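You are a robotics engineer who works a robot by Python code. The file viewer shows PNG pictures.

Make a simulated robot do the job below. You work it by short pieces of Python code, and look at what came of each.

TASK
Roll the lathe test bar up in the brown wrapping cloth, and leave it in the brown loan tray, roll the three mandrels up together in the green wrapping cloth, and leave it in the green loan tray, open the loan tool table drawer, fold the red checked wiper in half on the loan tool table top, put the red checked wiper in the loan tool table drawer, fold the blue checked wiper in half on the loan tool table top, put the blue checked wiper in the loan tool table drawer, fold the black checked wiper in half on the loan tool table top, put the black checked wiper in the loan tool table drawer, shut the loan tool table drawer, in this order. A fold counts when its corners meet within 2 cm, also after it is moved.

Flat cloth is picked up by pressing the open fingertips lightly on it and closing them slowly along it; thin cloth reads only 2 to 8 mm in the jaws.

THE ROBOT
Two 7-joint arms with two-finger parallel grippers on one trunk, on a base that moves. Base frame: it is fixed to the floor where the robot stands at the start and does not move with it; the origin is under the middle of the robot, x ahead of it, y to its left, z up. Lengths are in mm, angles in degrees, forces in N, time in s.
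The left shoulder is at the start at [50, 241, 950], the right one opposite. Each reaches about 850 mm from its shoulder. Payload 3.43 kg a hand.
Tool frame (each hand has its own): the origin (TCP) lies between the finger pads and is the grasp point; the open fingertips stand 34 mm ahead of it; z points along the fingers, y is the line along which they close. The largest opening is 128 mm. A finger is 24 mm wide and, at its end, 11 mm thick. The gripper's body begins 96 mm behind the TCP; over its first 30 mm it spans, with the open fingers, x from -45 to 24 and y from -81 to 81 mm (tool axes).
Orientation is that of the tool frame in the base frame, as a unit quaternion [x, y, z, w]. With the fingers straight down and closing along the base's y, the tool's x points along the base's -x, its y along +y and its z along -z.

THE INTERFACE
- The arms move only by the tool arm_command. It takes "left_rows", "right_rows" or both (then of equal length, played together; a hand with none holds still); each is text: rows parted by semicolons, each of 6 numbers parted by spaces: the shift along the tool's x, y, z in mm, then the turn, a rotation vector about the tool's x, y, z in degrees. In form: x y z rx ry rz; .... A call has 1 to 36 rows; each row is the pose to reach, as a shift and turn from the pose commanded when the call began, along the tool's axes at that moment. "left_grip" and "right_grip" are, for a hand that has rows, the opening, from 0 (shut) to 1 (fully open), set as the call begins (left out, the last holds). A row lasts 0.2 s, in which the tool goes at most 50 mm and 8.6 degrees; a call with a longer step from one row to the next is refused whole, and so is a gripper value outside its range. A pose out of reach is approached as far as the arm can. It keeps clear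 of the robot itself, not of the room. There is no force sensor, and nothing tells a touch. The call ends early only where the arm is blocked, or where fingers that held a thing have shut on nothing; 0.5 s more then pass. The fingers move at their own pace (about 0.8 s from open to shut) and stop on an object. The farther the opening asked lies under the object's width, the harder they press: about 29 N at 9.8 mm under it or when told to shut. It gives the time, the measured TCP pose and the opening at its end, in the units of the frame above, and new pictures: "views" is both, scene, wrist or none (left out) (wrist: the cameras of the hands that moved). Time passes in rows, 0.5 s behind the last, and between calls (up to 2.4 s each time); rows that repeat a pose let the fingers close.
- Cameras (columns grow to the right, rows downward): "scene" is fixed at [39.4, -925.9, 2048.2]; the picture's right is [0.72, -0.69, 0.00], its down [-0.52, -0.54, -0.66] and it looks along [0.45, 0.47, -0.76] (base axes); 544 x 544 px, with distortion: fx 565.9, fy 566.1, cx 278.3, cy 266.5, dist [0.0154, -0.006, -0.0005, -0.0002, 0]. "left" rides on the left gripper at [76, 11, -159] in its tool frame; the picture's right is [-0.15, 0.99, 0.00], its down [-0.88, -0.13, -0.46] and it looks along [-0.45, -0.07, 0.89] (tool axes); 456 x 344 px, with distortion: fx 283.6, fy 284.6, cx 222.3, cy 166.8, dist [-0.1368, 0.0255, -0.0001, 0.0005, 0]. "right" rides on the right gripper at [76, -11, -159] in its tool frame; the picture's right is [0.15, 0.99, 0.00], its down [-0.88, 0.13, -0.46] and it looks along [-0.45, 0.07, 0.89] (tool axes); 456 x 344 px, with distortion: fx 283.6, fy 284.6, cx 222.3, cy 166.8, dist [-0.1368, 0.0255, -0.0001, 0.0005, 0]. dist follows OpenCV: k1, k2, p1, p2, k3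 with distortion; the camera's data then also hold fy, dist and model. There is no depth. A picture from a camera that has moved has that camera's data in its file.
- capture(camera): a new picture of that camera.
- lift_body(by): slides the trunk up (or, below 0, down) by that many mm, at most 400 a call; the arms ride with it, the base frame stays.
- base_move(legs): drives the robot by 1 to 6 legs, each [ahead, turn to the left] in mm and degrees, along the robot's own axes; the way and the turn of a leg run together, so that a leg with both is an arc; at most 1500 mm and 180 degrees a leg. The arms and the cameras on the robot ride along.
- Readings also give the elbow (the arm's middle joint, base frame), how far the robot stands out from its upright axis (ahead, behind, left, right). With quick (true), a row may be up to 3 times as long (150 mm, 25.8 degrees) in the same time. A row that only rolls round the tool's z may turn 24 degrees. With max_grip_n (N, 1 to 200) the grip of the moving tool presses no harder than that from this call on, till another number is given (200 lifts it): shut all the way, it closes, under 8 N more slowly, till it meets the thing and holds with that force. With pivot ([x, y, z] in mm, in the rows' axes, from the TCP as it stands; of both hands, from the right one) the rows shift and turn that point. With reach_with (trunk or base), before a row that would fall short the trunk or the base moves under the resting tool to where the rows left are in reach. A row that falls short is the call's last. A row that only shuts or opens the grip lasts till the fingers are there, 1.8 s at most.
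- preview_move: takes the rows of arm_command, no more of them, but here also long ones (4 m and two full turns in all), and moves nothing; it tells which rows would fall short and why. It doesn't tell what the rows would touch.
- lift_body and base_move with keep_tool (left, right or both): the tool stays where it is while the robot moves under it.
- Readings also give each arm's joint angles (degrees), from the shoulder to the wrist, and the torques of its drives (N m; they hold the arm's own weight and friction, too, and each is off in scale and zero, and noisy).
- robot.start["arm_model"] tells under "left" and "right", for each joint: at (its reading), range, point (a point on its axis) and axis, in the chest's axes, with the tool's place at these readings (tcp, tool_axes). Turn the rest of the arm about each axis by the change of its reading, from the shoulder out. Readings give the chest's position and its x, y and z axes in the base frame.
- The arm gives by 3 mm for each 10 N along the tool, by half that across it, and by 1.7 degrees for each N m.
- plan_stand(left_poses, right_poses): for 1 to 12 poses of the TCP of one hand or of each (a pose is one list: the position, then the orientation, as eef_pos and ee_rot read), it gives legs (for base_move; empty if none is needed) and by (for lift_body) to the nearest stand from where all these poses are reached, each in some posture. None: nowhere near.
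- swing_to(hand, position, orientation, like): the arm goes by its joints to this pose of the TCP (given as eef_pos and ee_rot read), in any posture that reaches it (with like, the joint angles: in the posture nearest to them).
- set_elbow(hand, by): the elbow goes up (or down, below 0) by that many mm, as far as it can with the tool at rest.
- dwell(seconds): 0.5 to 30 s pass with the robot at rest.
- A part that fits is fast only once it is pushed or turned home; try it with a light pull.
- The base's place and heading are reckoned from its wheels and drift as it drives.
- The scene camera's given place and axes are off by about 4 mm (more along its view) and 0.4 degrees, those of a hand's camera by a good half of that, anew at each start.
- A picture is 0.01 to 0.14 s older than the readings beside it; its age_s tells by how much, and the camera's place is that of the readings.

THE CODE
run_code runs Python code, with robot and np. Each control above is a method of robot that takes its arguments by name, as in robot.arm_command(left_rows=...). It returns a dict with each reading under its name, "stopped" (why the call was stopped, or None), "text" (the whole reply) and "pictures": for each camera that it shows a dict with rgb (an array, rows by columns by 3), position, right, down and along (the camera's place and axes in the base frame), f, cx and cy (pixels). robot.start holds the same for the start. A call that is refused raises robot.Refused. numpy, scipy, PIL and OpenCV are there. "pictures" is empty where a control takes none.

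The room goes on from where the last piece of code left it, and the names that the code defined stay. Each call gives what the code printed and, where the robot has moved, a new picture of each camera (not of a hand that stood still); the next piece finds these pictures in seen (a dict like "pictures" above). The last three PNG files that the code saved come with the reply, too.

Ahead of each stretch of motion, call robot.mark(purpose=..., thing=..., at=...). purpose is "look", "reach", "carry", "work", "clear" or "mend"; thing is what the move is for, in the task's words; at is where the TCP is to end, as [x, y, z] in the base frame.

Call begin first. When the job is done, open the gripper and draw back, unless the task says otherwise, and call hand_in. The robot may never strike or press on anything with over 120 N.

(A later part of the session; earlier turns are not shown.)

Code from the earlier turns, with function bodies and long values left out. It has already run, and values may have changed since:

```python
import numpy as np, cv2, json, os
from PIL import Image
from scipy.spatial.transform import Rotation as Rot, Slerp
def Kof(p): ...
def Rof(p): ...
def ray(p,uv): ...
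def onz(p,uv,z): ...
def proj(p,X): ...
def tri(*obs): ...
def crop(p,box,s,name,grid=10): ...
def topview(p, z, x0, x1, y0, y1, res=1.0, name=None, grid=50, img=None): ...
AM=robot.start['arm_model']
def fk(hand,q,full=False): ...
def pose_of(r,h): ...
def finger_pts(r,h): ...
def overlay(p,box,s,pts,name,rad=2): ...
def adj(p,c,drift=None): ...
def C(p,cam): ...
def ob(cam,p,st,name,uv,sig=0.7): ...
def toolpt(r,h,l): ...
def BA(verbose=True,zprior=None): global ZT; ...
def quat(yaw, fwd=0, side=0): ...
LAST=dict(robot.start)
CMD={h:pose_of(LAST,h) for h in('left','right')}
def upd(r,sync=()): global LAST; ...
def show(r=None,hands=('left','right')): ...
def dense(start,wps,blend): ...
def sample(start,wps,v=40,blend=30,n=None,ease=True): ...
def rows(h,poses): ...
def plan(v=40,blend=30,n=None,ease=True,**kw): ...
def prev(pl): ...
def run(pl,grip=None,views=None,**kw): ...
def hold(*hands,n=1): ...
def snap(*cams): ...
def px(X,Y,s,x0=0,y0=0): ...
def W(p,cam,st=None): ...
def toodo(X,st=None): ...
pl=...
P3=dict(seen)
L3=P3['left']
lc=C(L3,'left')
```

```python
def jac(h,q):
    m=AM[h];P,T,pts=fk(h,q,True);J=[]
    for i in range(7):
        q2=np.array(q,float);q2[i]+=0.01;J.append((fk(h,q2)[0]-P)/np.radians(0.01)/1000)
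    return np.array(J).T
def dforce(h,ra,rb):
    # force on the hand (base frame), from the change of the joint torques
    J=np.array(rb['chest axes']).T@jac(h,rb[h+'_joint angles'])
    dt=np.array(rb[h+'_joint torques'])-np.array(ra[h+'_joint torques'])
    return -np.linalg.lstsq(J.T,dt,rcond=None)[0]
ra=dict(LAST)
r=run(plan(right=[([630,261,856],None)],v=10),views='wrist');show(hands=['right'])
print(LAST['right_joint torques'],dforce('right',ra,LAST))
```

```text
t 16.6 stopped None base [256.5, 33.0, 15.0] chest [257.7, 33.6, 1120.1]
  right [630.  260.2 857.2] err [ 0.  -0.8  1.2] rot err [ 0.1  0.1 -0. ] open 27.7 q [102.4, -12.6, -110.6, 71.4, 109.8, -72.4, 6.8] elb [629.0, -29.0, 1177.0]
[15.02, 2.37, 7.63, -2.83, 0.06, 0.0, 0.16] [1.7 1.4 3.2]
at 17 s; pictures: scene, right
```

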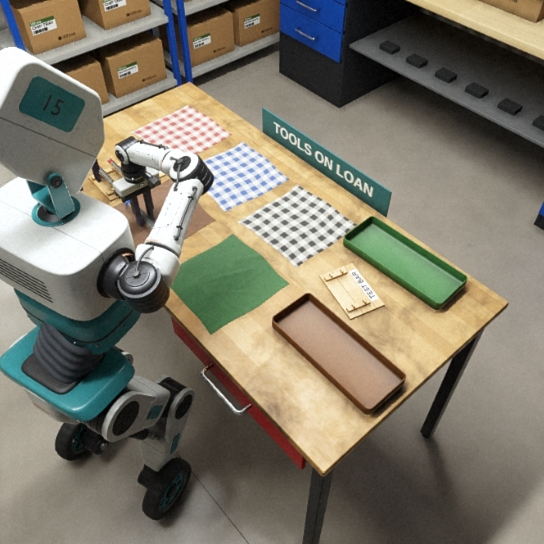

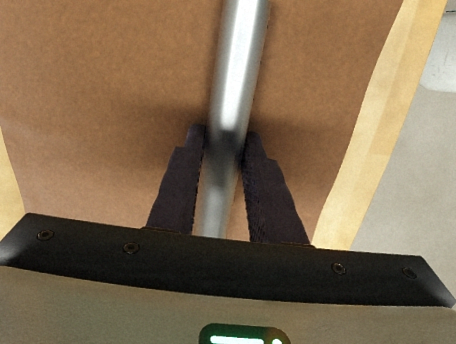

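```python
show();print(CMD)
P4=snap('right','left')
topview(C(P4['right'],'right'),817.2,470,830,90,420,0.4,'t.png',grid=20);
topview(C(P4['left'],'left'),817.2,470,830,150,480,0.4,'t2.png',grid=20);
```

```text
t 16.6 stopped None base [256.5, 33.0, 15.0] chest [257.7, 33.6, 1120.1]
  left [554.5 419.3 950. ] err [-0.5 -0.7  0. ] rot err [0.  0.2 0.1] open 49.7 q [123.0, 64.9, -115.8, 118.4, 104.0, -87.8, -58.1] elb [299.0, 576.0, 1193.0]
  right [630.  260.2 857.2] err [ 0.  -0.8  1.2] rot err [ 0.1  0.1 -0. ] open 27.7 q [102.4, -12.6, -110.6, 71.4, 109.8, -72.4, 6.8] elb [629.0, -29.0, 1177.0]
{'left': (array([555., 420., 950.]), Rotation.from_matrix(array([[ 0.1,  1. ,  0. ],
                            [ 1. , -0.1,  0. ],
                            [ 0. ,  0. , -1. ]]))), 'right': (array([630., 261., 856.]), Rotation.from_matrix(array([[-0.1, -1. ,  0. ],
                            [-1. ,  0.1,  0. ],
                            [-0. ,  0. , -1. ]])))}
at 17 s; pictures: t.png, t2.png
```

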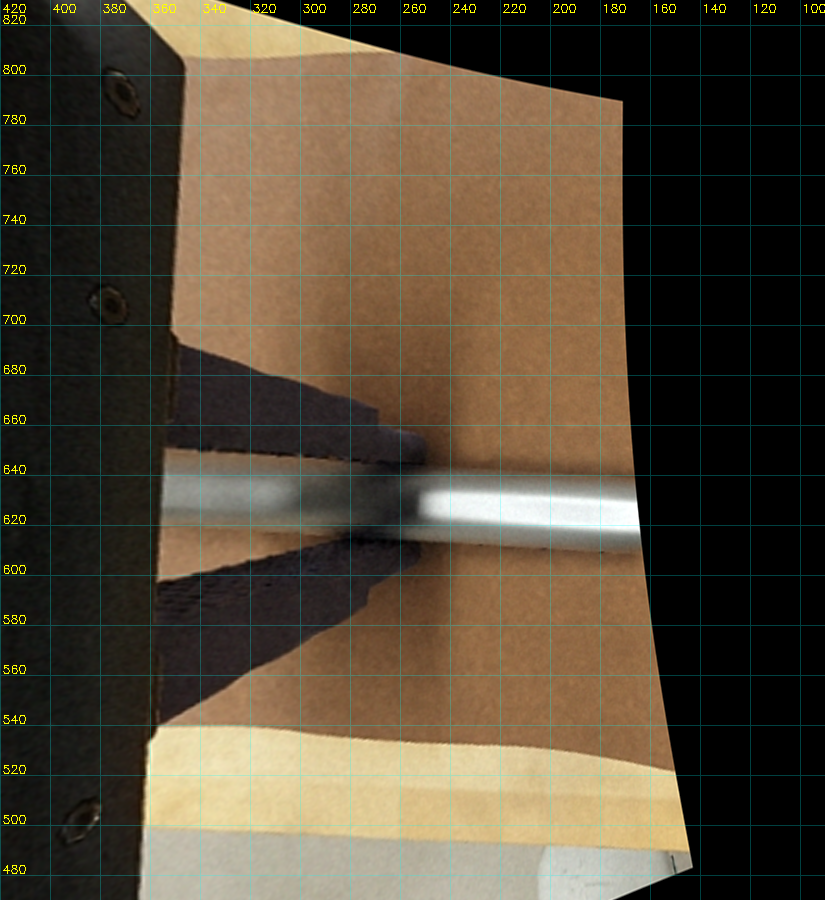

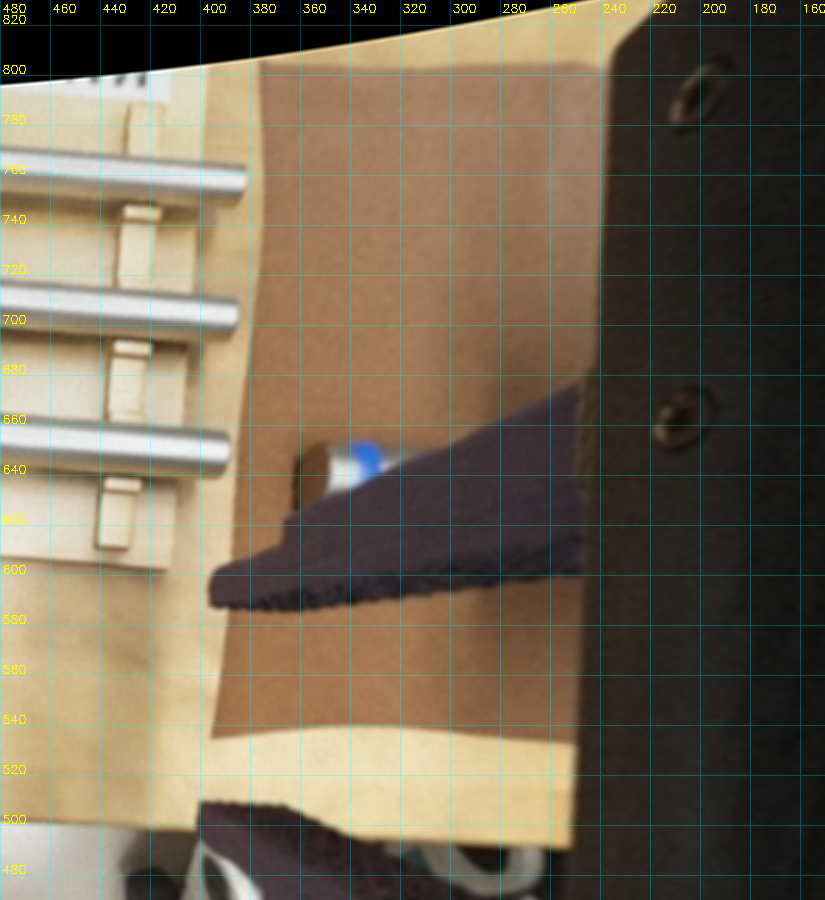

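```python
robot.mark(purpose='clear',thing='lathe test bar',at=[630,261,895])
run(hold('right'),grip={'right':40})
robot.mark(purpose='reach',thing='brown wrapping cloth',at=[555,193,851])
pl=plan(right=[([630,261,905],None),([555,193,900],None),([555,193,862],None)],left=[([564.5,380,930],None),([564.5,333,900],None),([564.5,333,862],None)],v=35,blend=18)
prev(pl)
run(pl,grip={'left':40});ra=dict(LAST);show()
r=run(plan(right=[([555,193,851],None)],left=[([564.5,333,851],None)],v=6,ease=False),views='both');show()
print(dforce('right',ra,LAST),dforce('left',ra,LAST))
```

```text
7 rows: every row is in reach
t 19.4 stopped None base [256.5, 32.9, 15.0] chest [257.4, 33.4, 1119.7]
  left [563.4 332.  862.4] err [-1.1 -1.   0.4] rot err [0.1 0.1 0.1] open 39.6 q [111.4, 50.6, -119.2, 123.4, 94.8, -72.6, -39.5] elb [379.0, 551.0, 1187.0]
  right [554.4 192.5 862.6] err [-0.6 -0.5  0.6] rot err [ 0.   0.2 -0. ] open 39.6 q [109.7, -4.4, -110.9, 99.8, 107.3, -65.6, 25.0] elb [639.0, -71.0, 1217.0]
t 20.1 stopped None base [256.5, 32.9, 15.0] chest [256.6, 32.8, 1120.2]
  left [563.7 332.1 854.3] err [-0.8 -0.9  3.3] rot err [ 0.2 -0.   0.1] open 39.8 q [110.1, 50.3, -119.7, 123.0, 93.4, -71.7, -39.3] elb [381.0, 551.0, 1184.0]
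  right [554.5 192.5 855.7] err [-0.5 -0.5  4.7] rot err [0.1 0.1 0.1] open 39.6 q [108.7, -4.7, -111.5, 99.6, 106.3, -65.1, 25.2] elb [640.0, -69.0, 1212.0]
[-0.1 -1.4  8.5] [-1.9  1.3  9.1]
at 20 s; pictures: scene, right, left
```

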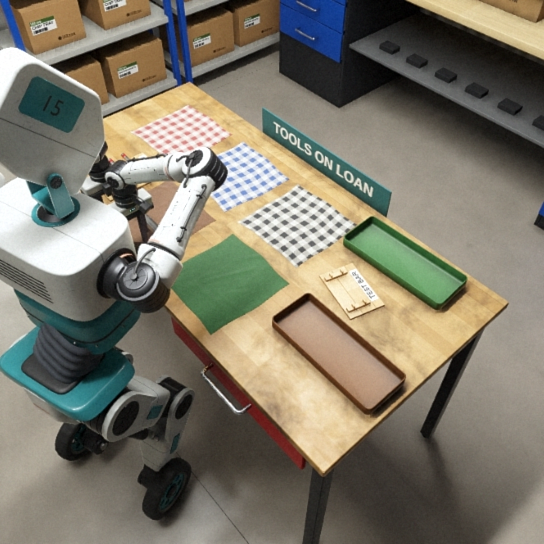

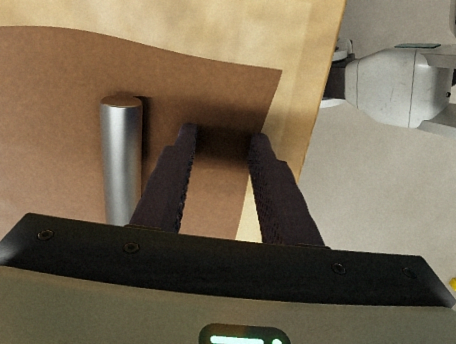

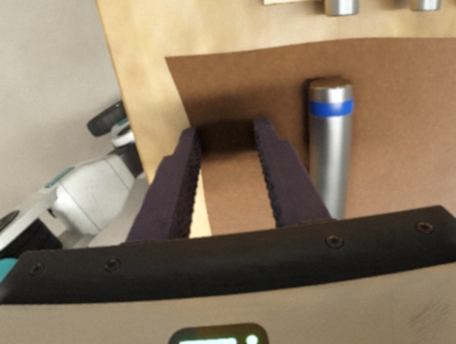

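```python
robot.mark(purpose='work',thing='brown wrapping cloth',at=[573,192,854])
U=np.array([np.cos(np.radians(-3.4)),np.sin(np.radians(-3.4)),0]);V=np.array([-U[1],U[0],0]);Z=np.array([0,0,1.])
pl={}
for h,dz in(('right',2.7),('left',1.5)):
    p,R=CMD[h];pl[h]=[(p+Z*dz+U*s,R) for s in(3,7,11,15,18,18)]
r=run(pl,grip={'left':0,'right':0},max_grip_n=7,views='wrist');show()
```

```text
t 21.8 stopped None base [256.6, 33.0, 15.0] chest [257.0, 33.4, 1119.7]
  left [581.7 330.9 854.3] err [-0.8 -1.   1.8] rot err [0.  0.2 0.1] open 22.4 q [109.1, 47.9, -118.6, 119.0, 94.8, -71.8, -41.0] elb [393.0, 545.0, 1183.0]
  right [571.8 192.1 855.8] err [-1.2  0.2  2.1] rot err [ 0.2 -0.1  0.1] open 19.4 q [108.1, -3.3, -111.7, 97.9, 106.2, -65.8, 22.3] elb [644.0, -76.0, 1209.0]
at 22 s; pictures: scene, right, left
```

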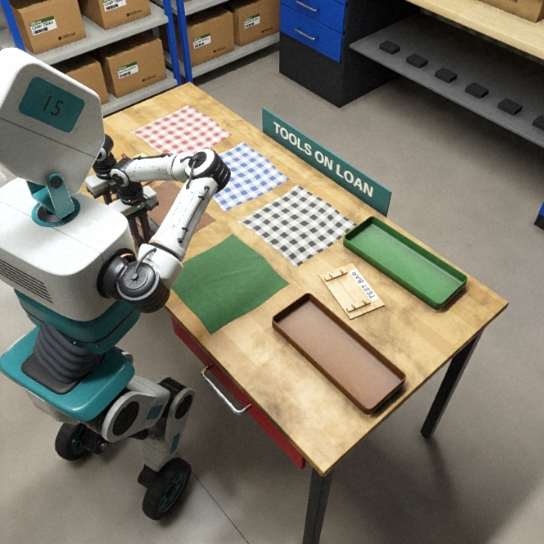

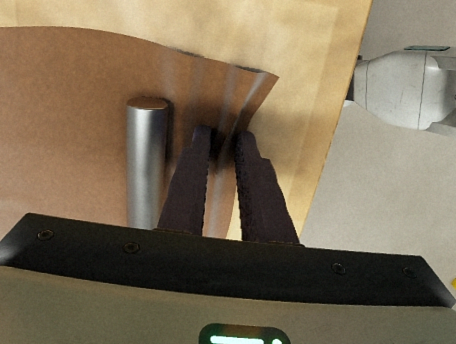

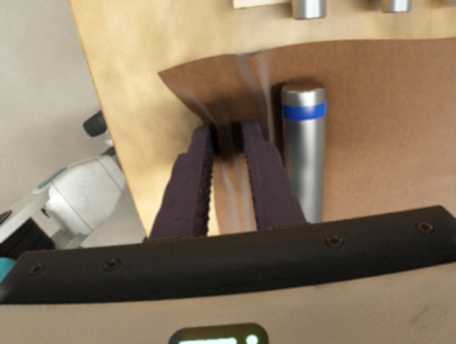

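```python
r=run(hold('left','right'),grip={'left':0,'right':0},max_grip_n=20,views='wrist');show()
crop(r['pictures']['right'],(110,20,330,240),4,'r1.png',0);crop(r['pictures']['left'],(130,20,350,240),4,'l1.png',0)
```

```text
t 23.1 stopped None base [256.5, 33.0, 15.0] chest [257.0, 33.2, 1119.8]
  left [581.8 330.7 854.6] err [-0.7 -1.2  2.1] rot err [-0.2 -0.2  0.2] open 5.9 q [109.1, 48.3, -118.5, 119.4, 94.5, -71.5, -40.8] elb [391.0, 546.0, 1183.0]
  right [572.6 192.4 855.8] err [-0.4  0.5  2.1] rot err [ 0.2  0.1 -0. ] open 2.0 q [108.0, -3.1, -111.6, 97.7, 106.3, -65.8, 22.1] elb [644.0, -77.0, 1208.0]
at 23 s; pictures: scene, right, left, r1.png, l1.png
```

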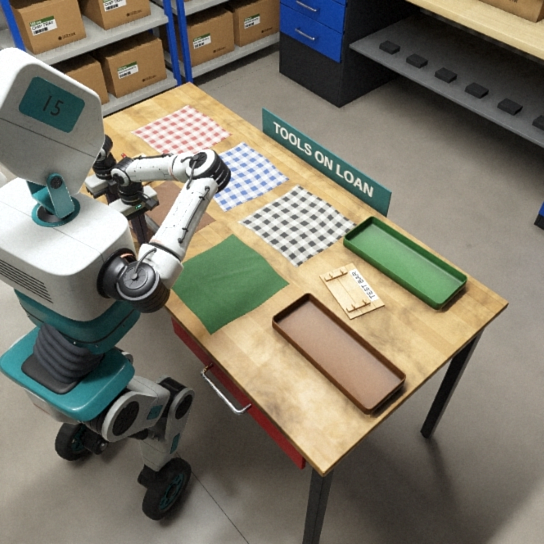

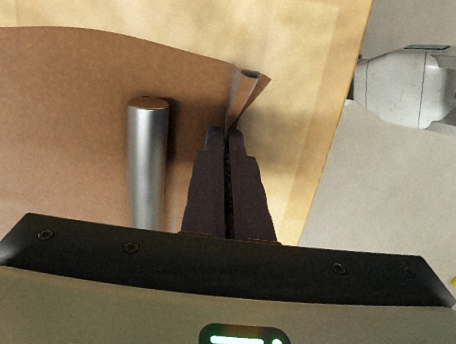

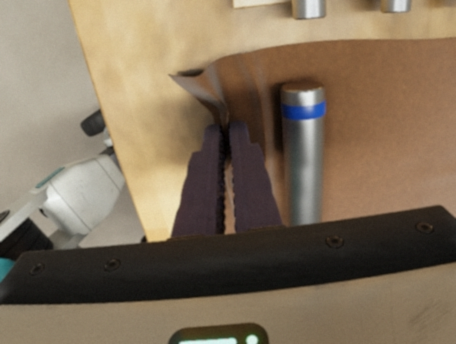

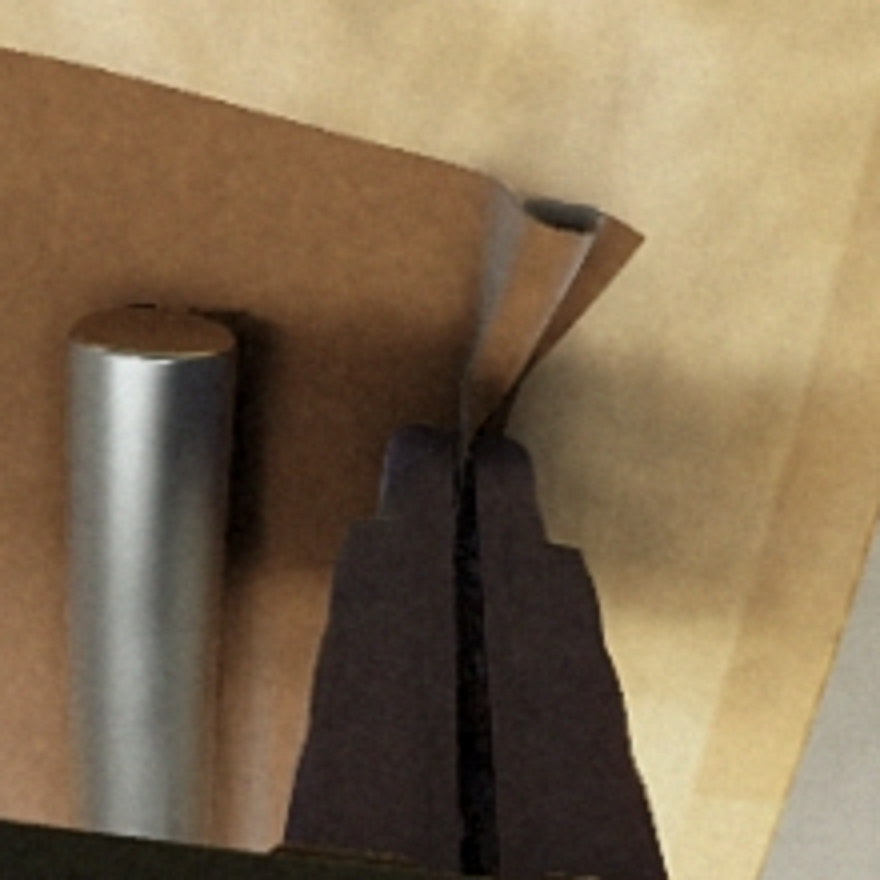

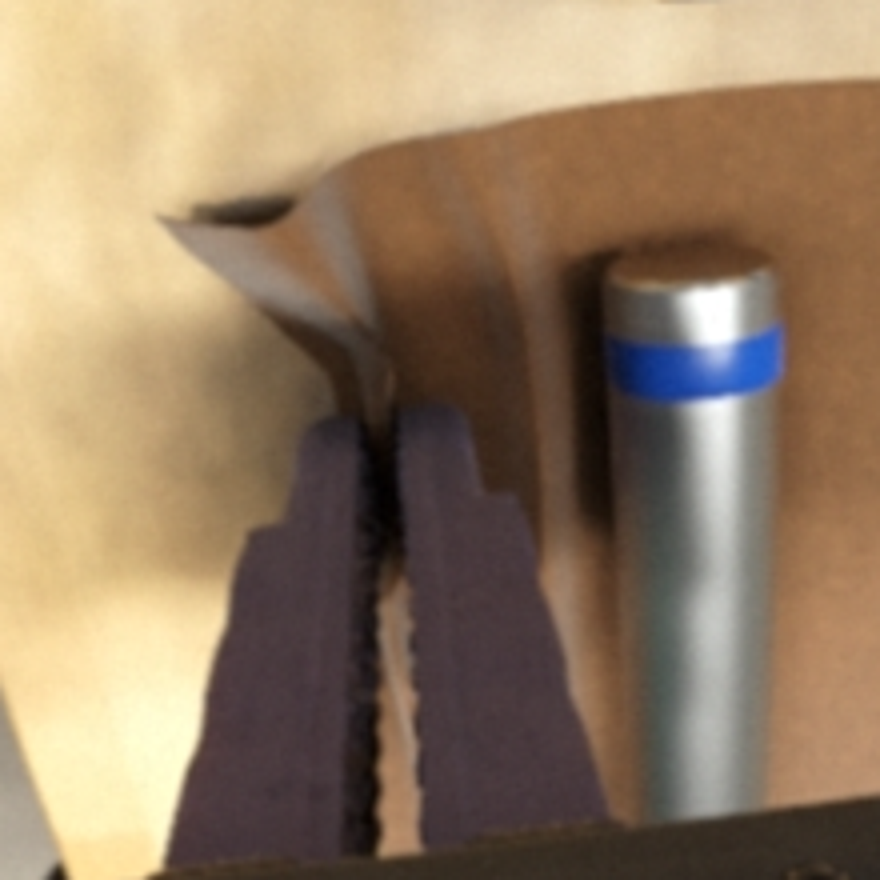

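```python
robot.mark(purpose='work',thing='brown wrapping cloth',at=[672,189,889])
B0=np.array([630,261,833.])
def at(u,v,z,o=None): 
    o=B0 if o is None else o
    return o+U*u+V*v+Z*z
wp={}
for h in('left','right'):
    v=(CMD[h][0]-B0)@V;print(h,(CMD[h][0]-B0)@U,v)
    wp[h]=[(at(u,v,z+34),None) for u,z in((-47,7),(-32,23),(-15,28),(5,25),(44,22))]
pl=plan(v=11,blend=5,**wp)
r=run(pl,views='both');show()
crop(r['pictures']['right'],(110,20,330,240),4,'r1.png',0);crop(r['pictures']['left'],(130,20,350,240),4,'l1.png',0)
```

```text
left -51.65476762647589 67.98870014128562
right -52.835153691117036 -72.32828631701315
t 26.1 stopped None base [256.5, 33.0, 15.0] chest [257.4, 33.6, 1119.7]
  left [676.8 325.9 889.1] err [-1.2 -0.4  0.1] rot err [-0.2 -0.1  0.2] open 5.7 q [108.8, 35.7, -114.7, 96.8, 104.1, -75.0, -52.0] elb [444.0, 504.0, 1197.0]
  right [669.1 185.9 889.3] err [-0.5 -0.3  0.3] rot err [-0.1 -0.2 -0. ] open 2.0 q [107.7, 1.9, -110.7, 84.3, 110.3, -72.9, 4.2] elb [653.0, -103.0, 1207.0]
at 26 s; pictures: scene, right, left, r1.png, l1.png
```

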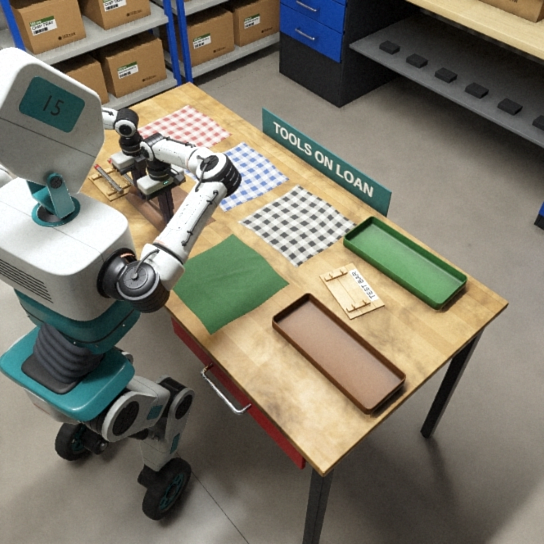

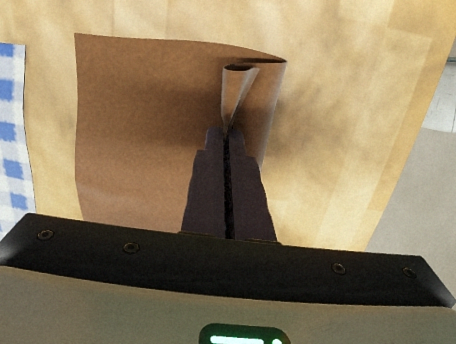

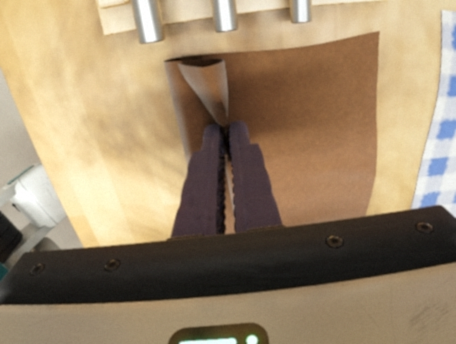

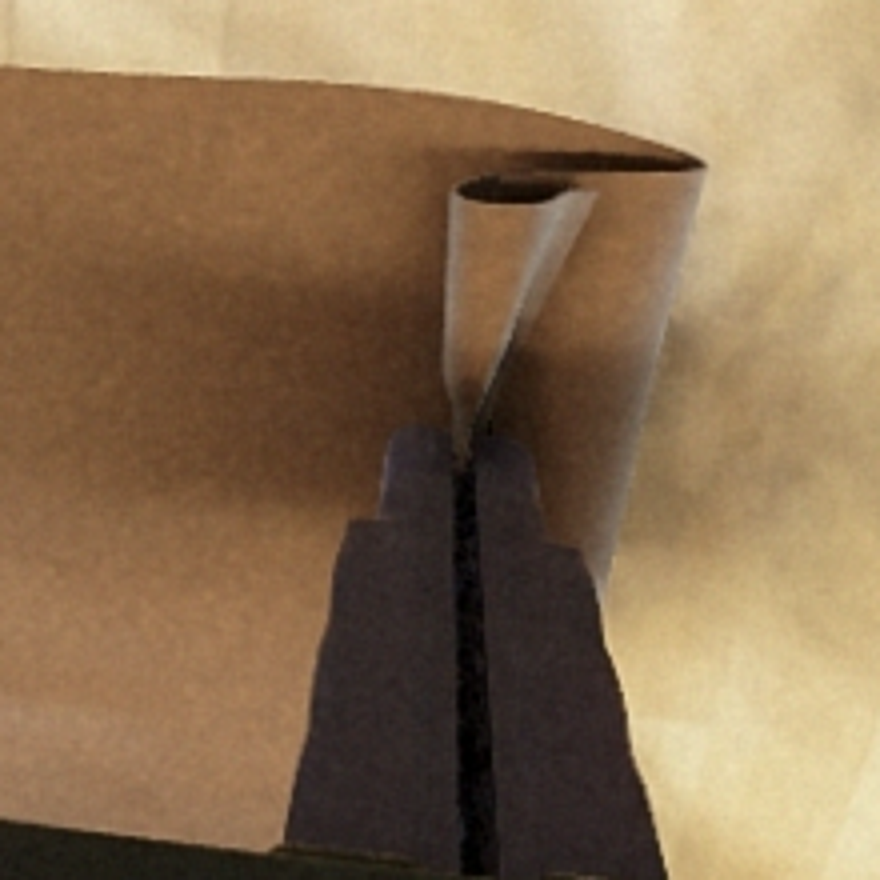

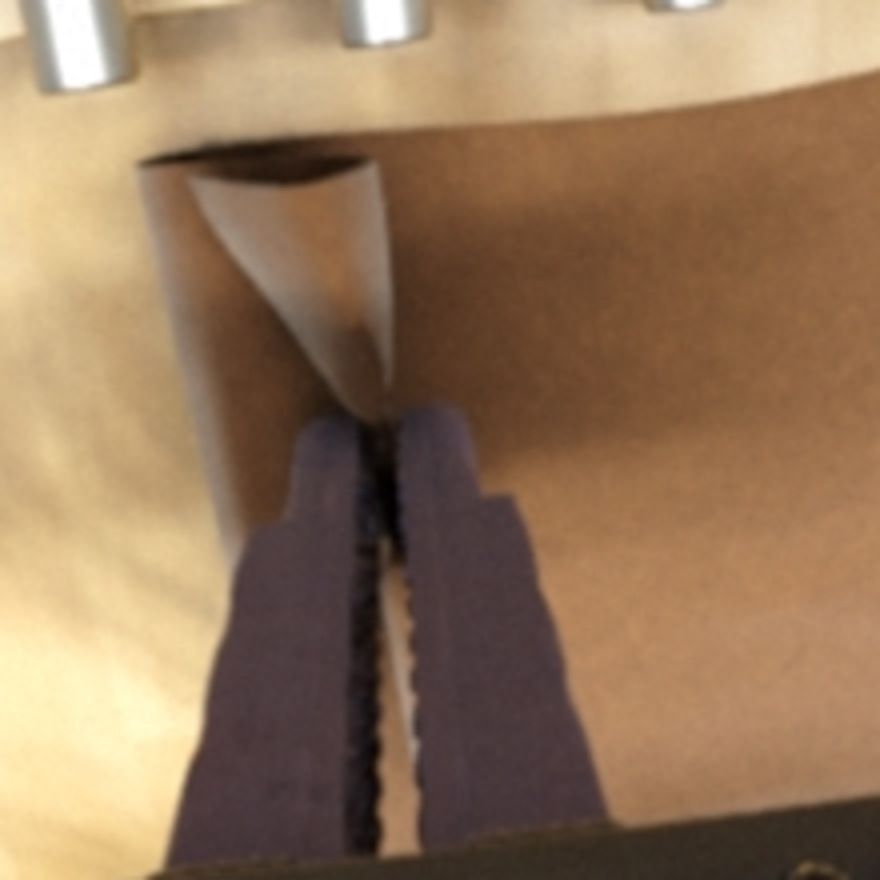

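```python
for h in('left','right'):
    pc=C(seen[h],h)
    uv={'right':px(650,370,4,110,20),'left':px(185,370,4,130,20)}[h];print(h,onz(pc,uv,835))
robot.mark(purpose='work',thing='brown wrapping cloth',at=[715,186,880])
pl={}
for h in('left','right'):
    p,R=CMD[h];pl[h]=[(p+U*s+Z*dz,R) for s,dz in((3,0),(12,0),(24,-1),(34,-5),(44,-10),(52,-14))]
r=run(pl,grip={'left':40,'right':40},max_grip_n=200,views='both');show()
crop(r['pictures']['right'],(110,20,330,240),4,'r1.png',0);crop(r['pictures']['left'],(130,20,350,240),4,'l1.png',0)
```

```text
left [642.  346.4 835. ]
right [633.6 165.1 835. ]
t 27.8 stopped None base [256.5, 33.0, 15.0] chest [257.3, 33.5, 1120.2]
  left [728.6 322.6 875.3] err [-1.3 -0.6  0.3] rot err [-0.2 -0.1  0.1] open 39.6 q [103.7, 28.1, -112.8, 82.1, 104.8, -75.7, -58.4] elb [478.0, 475.0, 1179.0]
  right [721.  182.2 875.6] err [-0.5 -0.9  0.6] rot err [-0.1 -0.1 -0. ] open 40.0 q [104.1, 1.8, -112.2, 73.9, 110.2, -74.0, -5.4] elb [658.0, -101.0, 1188.0]
at 28 s; pictures: scene, right, left, r1.png, l1.png
```

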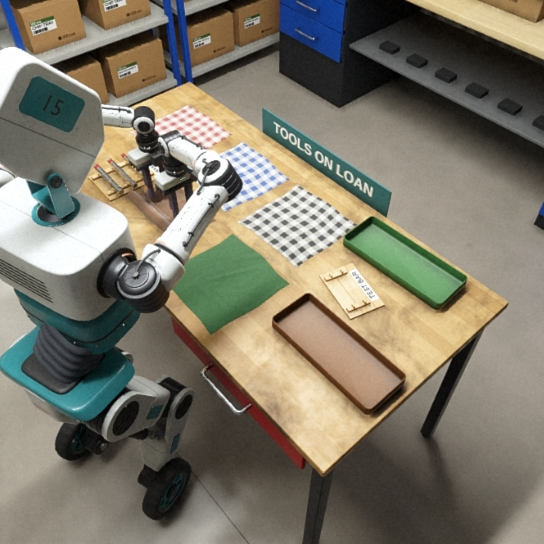

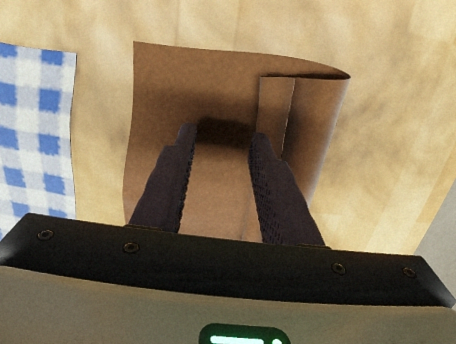

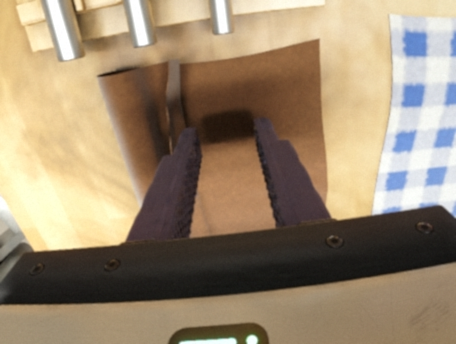

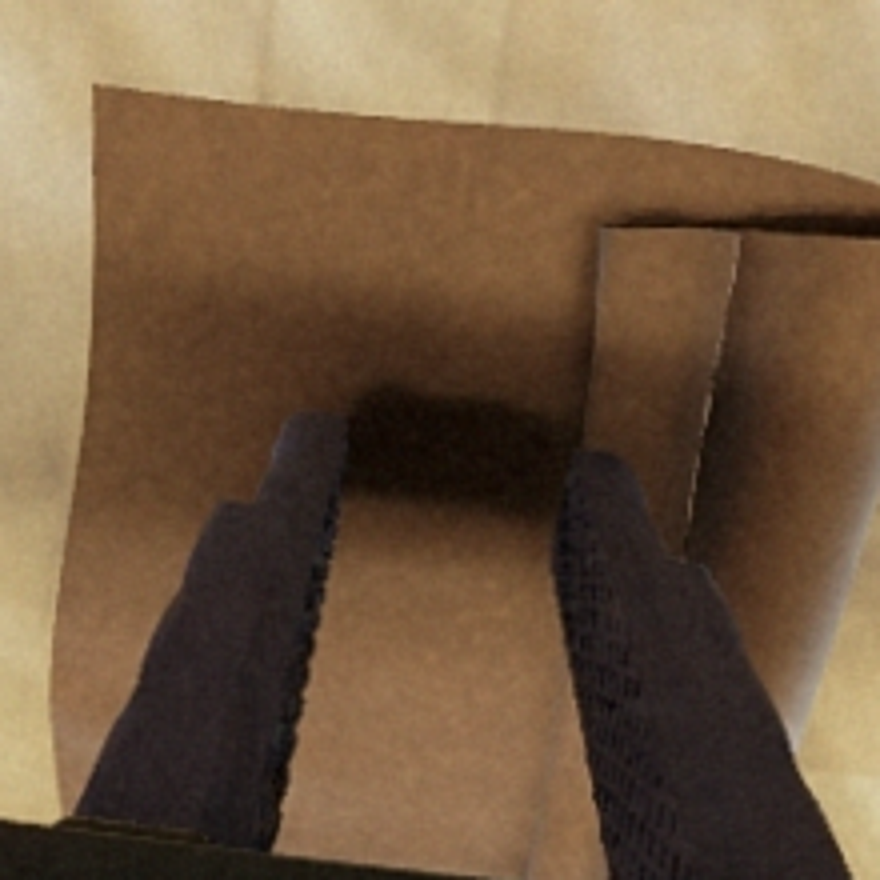

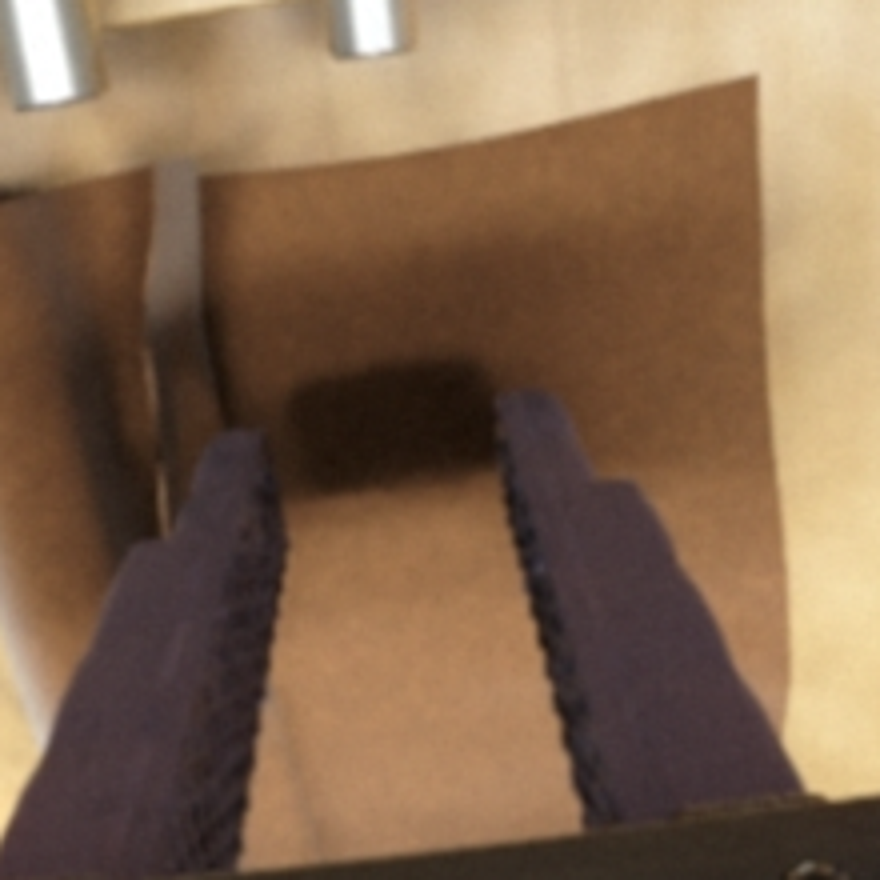

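```python
P5=dict(seen)
a=topview(C(P5['right'],'right'),835,600,830,100,300,0.33,'t.png',grid=20)
b=topview(C(P5['left'],'left'),835,600,830,220,420,0.33,'t2.png',grid=20)
def palmR(al,yaw=-3.4):
    return Rot.from_euler('z',yaw,degrees=True)*quat(180,90-al)
def palm(c,Rr_,zc,al=18,yaw=-3.4):
    R=palmR(al,yaw);return (np.array(c,float)+R.apply([Rr_+12,0,-zc]),R)
c=np.array([653,260,835.])
ph=palm(c,16.5+16,26);print(ph[0],ph[1].as_matrix())
pl=plan(left=[([715,315,930],quat(-105,10)),([660,270,925],Rot.from_euler('z',-3.4,degrees=True)*quat(-170,60)),ph],right=[([715,150,925],quat(86.6,0,10)),([715,50,905],quat(86.6,0,45))],v=48)
prev(pl)
```

```text
[642.  260.7 885.4] [[ 0.3 -0.1  0.9]
 [-0.  -1.  -0.1]
 [ 1.  -0.  -0.3]]
15 rows: left hand would fall short: row 13, 14 (row 13: joint 4 at its end (1 is at the shoulder); short by 8.0 mm and 5.0 degrees; another posture of the arm reaches the last pose; with reach_with the robot looks for a place from which the rows are in reach)
at 28 s; pictures: scene, t.png, t2.png
```

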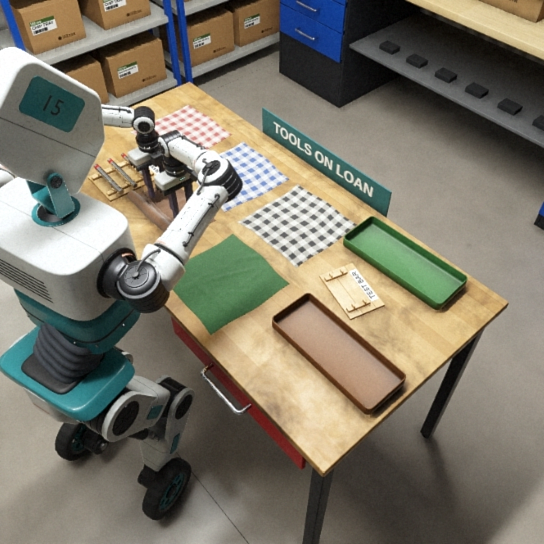

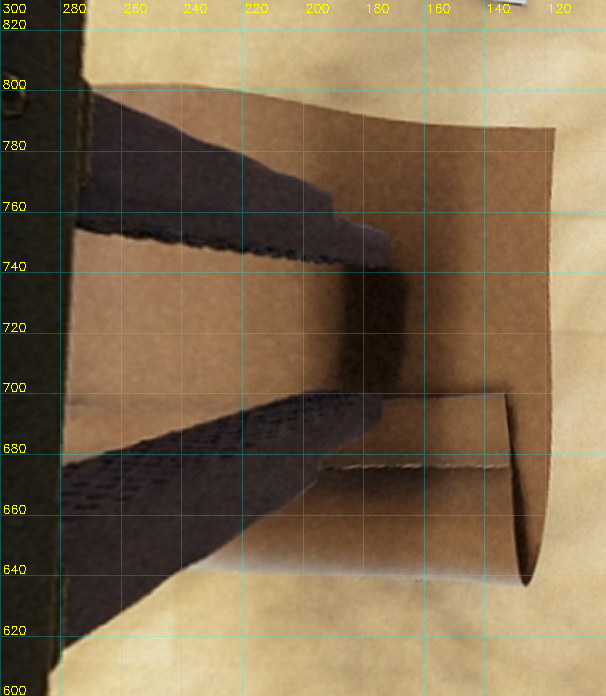

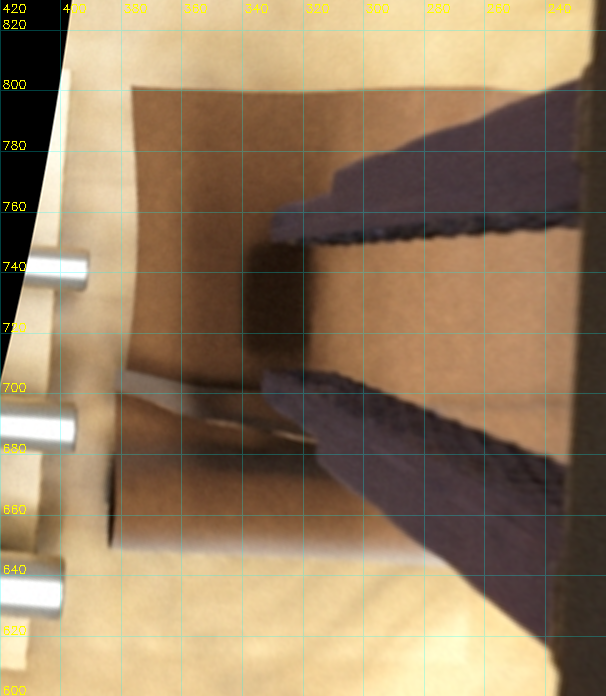

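```python
robot.mark(purpose='reach',thing='lathe test bar in the brown wrapping cloth',at=[648,260,885])
def trunk(by,**kw):
    r=upd(robot.lift_body(by=by,**kw),('left','right'));show();return r
trunk(80)
c=np.array([659,260,835.])
ph=palm(c,16.5+14,26,yaw=-3)
pl=plan(left=[([670,275,935],Rot.from_euler('z',-3,degrees=True)*quat(-168,60)),ph],right=[([720,50,905],quat(86.6,0,45))],v=48)
prev(pl)
pe=palm(c+U*75,18,-45,yaw=-3)
prev(plan(left=[([670,275,935],Rot.from_euler('z',-3,degrees=True)*quat(-168,60)),ph,pe,palm(c+U*150,18,-45,yaw=-3)],v=48))
```

```text
t 29.3 stopped None base [256.6, 33.0, 15.0] chest [257.7, 33.6, 1200.7]
  left [729.2 322.6 954.5] err [0. 0. 0.] rot err [0. 0. 0.] open 39.6 q [103.9, 27.9, -113.3, 82.0, 105.0, -75.4, -58.4] elb [478.0, 474.0, 1261.0]
  right [721.5 182.5 954.7] err [0. 0. 0.] rot err [0. 0. 0.] open 40.0 q [103.8, 1.8, -112.1, 73.8, 109.9, -74.0, -5.3] elb [658.0, -101.0, 1267.0]
15 rows: every row is in reach
19 rows: every row is in reach
at 29 s; pictures: scene, right, left
```

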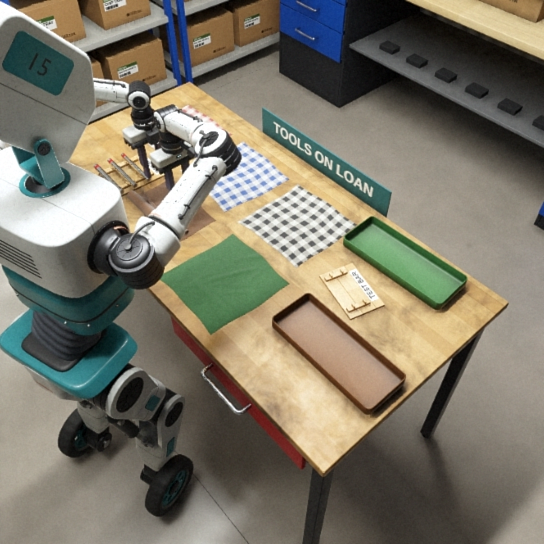

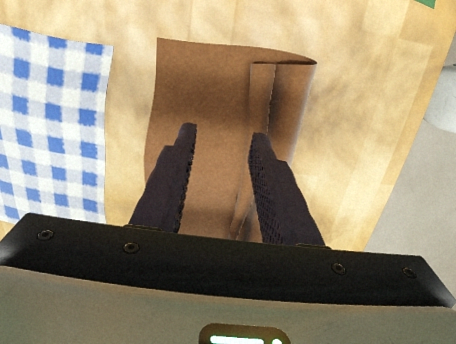

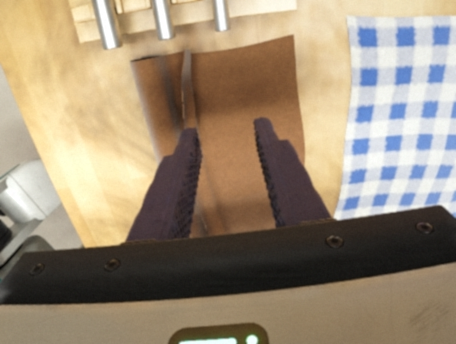

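```python
c=np.array([659,262,835.])
ph=palm(c,16.5+10,26,yaw=-3)
pl=plan(left=[([670,275,935],Rot.from_euler('z',-3,degrees=True)*quat(-168,60)),ph],right=[([720,50,905],quat(86.6,0,45))],v=48)
r=run(pl,grip={'left':110,'right':100},views='both');show()
```

```text
t 32.9 stopped None base [256.5, 33.0, 15.0] chest [257.4, 33.4, 1199.8]
  left [645.3 263.1 880.2] err [-0.9  0.4  0.5] rot err [ 0.1 -0.1 -0.3] open 110.0 q [66.2, 46.2, -125.8, 127.9, -37.6, -75.1, -67.2] elb [385.0, 537.0, 1098.0]
  right [719.7  49.6 905.3] err [-0.3 -0.4  0.3] rot err [ 0.  -0.1  0. ] open 100.4 q [86.0, 55.9, -109.4, 110.5, 106.7, -28.9, -34.1] elb [613.0, -377.0, 1180.0]
at 33 s; pictures: scene, right, left
```

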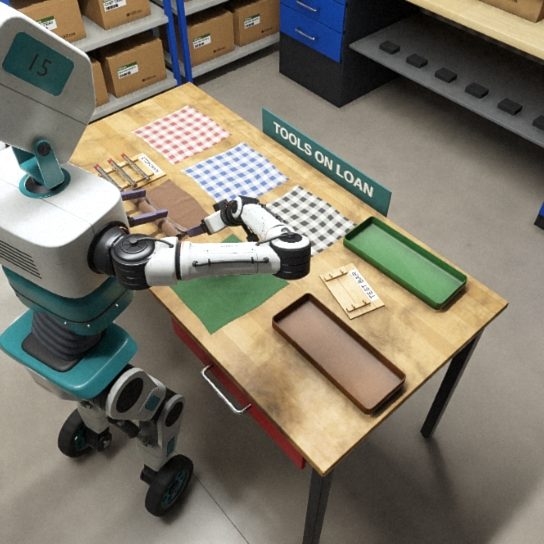

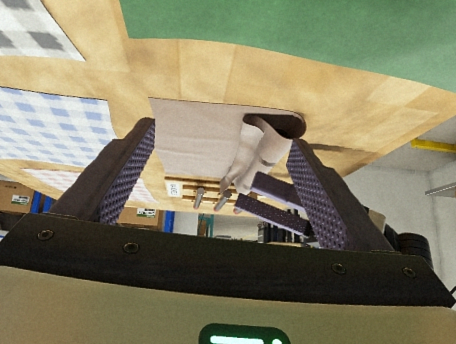

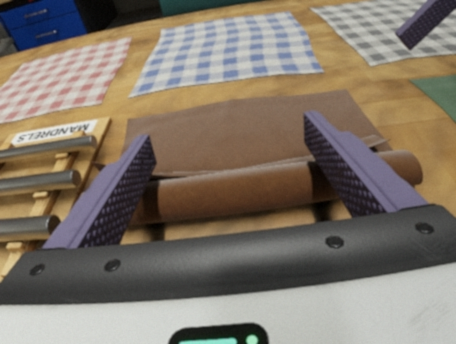

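```python
def side(p,name,box=(130,80,340,240),s=5):
    x0,y0,x1,y1=box
    Image.fromarray(p['rgb'][y0:y1,x0:x1][::-1,::-1]).resize(((x1-x0)*s,(y1-y0)*s),Image.BICUBIC).save(name)
side(seen['right'],'r1.png')
crop(seen['left'],(60,60,456,260),3,'l1.png',0)
```

```text
at 33 s; pictures: r1.png, l1.png
```

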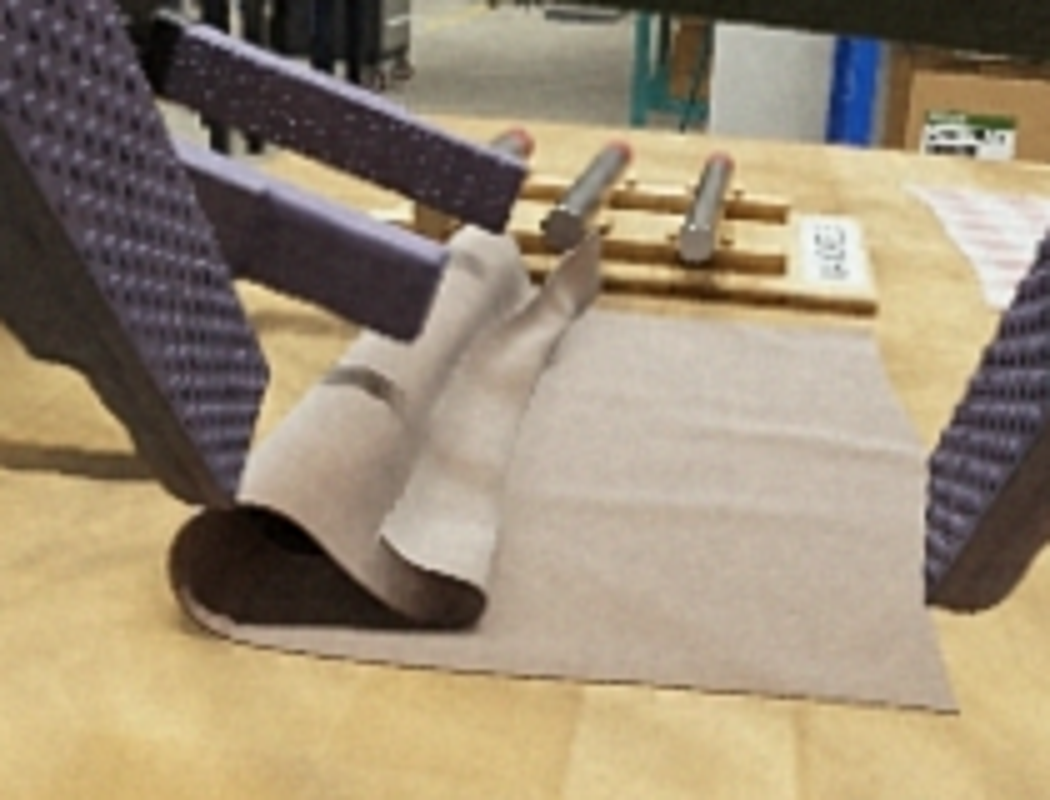

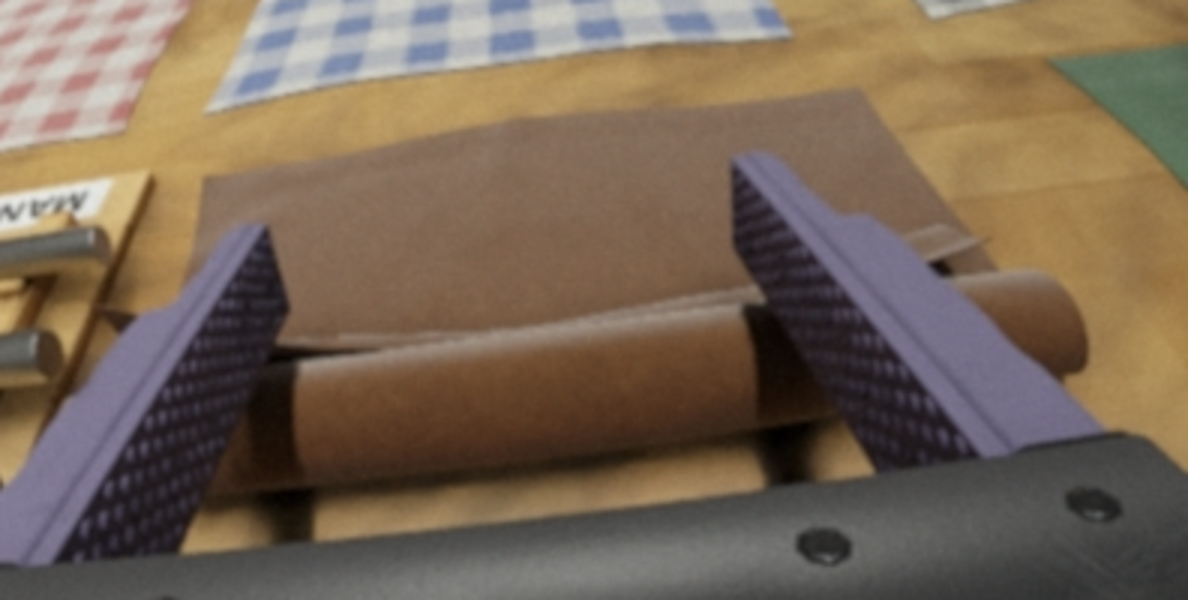

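```python
robot.mark(purpose='work',thing='lathe test bar in the brown wrapping cloth',at=[705,260,860])
ra=dict(LAST)
run(plan(left=[palm(c,15,26,yaw=-3)],v=7,ease=False));show(hands=['left']);print(dforce('left',ra,LAST))
```

```text
t 33.8 stopped None base [256.5, 33.0, 15.0] chest [257.4, 33.5, 1200.2]
  left [642.4 263.5 869.5] err [-0.2  0.6  0.8] rot err [ 0.1 -0.1 -0.2] open 110.0 q [63.1, 46.5, -124.4, 126.3, -39.5, -74.3, -67.2] elb [379.0, 536.0, 1088.0]
[-1.9  1.2  2.3]
at 34 s; pictures: scene, left
```

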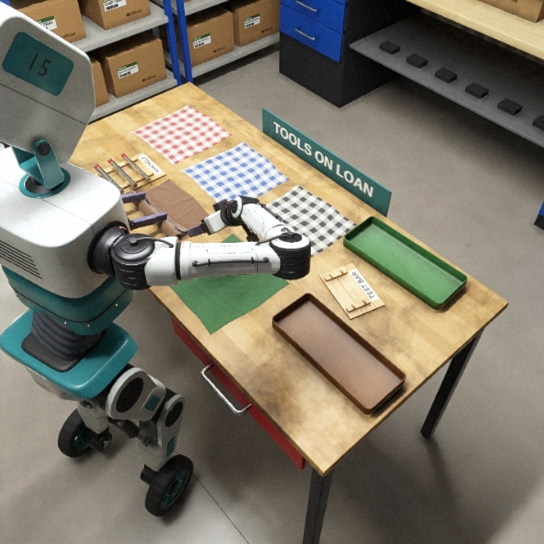

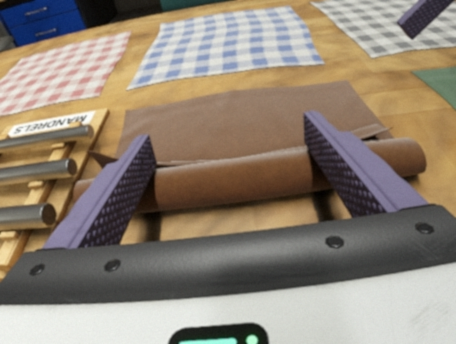

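```python
U3=np.array([np.cos(np.radians(-3)),np.sin(np.radians(-3)),0])
def stroke(c,s0,s1,R0,R1,zc0=26,al=18,step=6,yaw=-3):
    Uy=np.array([np.cos(np.radians(yaw)),np.sin(np.radians(yaw)),0])
    n=int(np.ceil(abs(s1-s0)/step));out=[]
    for k in range(1,n+1):
        s=s0+(s1-s0)*k/n;out.append(palm(c+Uy*s,R0+(R1-R0)*k/n,zc0-s,al,yaw))
    return out
r=run({'left':[palm(c,14,26,yaw=-3)]+stroke(c,0,35,14,14.5)},views='wrist');show(hands=['left']);print(dforce('left',ra,LAST))
q=snap('right');side(q['right'],'r1.png')
```

```text
t 35.5 stopped None base [256.6, 32.9, 15.0] chest [257.6, 33.4, 1199.7]
  left [711.  259.2 858.7] err [ 0.3 -0.1  1.3] rot err [ 0.1 -0.1 -0.2] open 110.0 q [66.3, 39.9, -120.5, 114.9, -32.5, -67.1, -64.9] elb [413.0, 516.0, 1091.0]
[-5.2  0.7  0.7]
at 36 s; pictures: scene, left, r1.png
```

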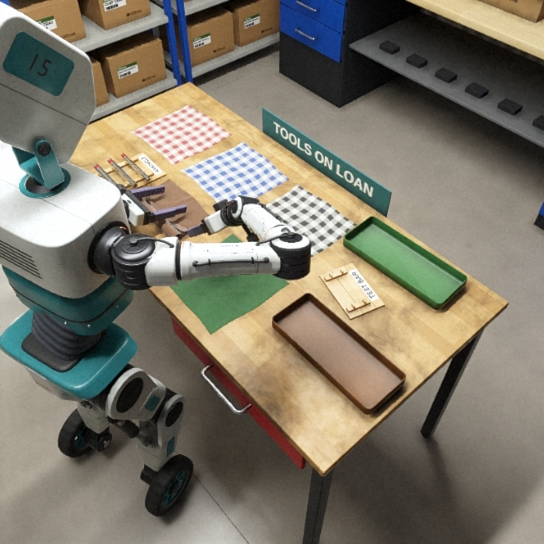

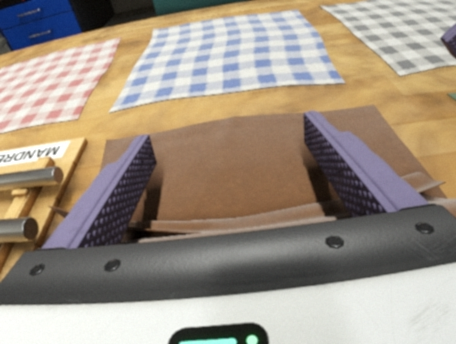

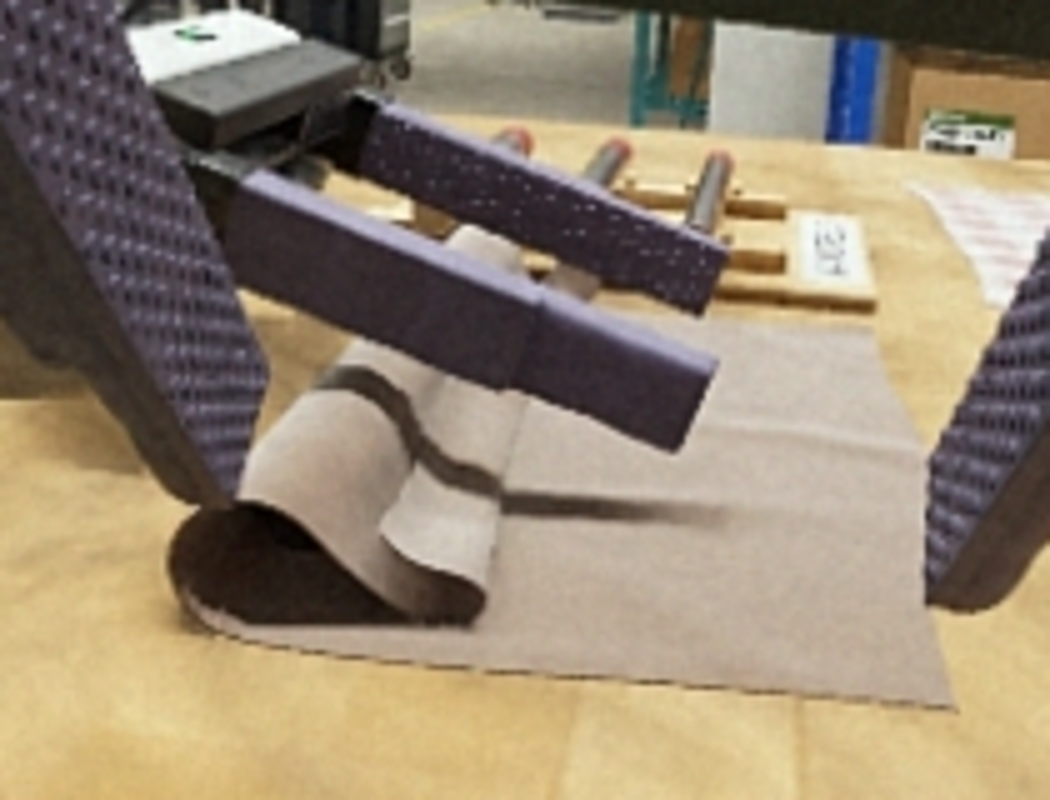

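```python
def cyl(c,R,vs,yaw=-3,n=24):
    Uy=np.array([np.cos(np.radians(yaw)),np.sin(np.radians(yaw)),0]);Vy=np.array([-Uy[1],Uy[0],0])
    return [c+Vy*v+R*(np.cos(t)*Uy+np.sin(t)*Z) for v in vs for t in np.linspace(0,2*np.pi,n,endpoint=False)]
p,R=pose_of(LAST,'left')
fp=[p+R.apply([x,y,z]) for y in(55,66,-55) for x in(-12,12) for z in(34,0,-30,-60)]
o=overlay(C(q['right'],'right'),(200,100,330,220),9,cyl(c,16,[-137,-61])+fp,None)
Image.fromarray(o[::-1,::-1]).save('r1.png')
print(pose_of(LAST,'left')[1].as_matrix())
```

```text
[[ 0.3 -0.1  1. ]
 [-0.  -1.  -0.1]
 [ 1.  -0.  -0.3]]
at 36 s; pictures: r1.png
```

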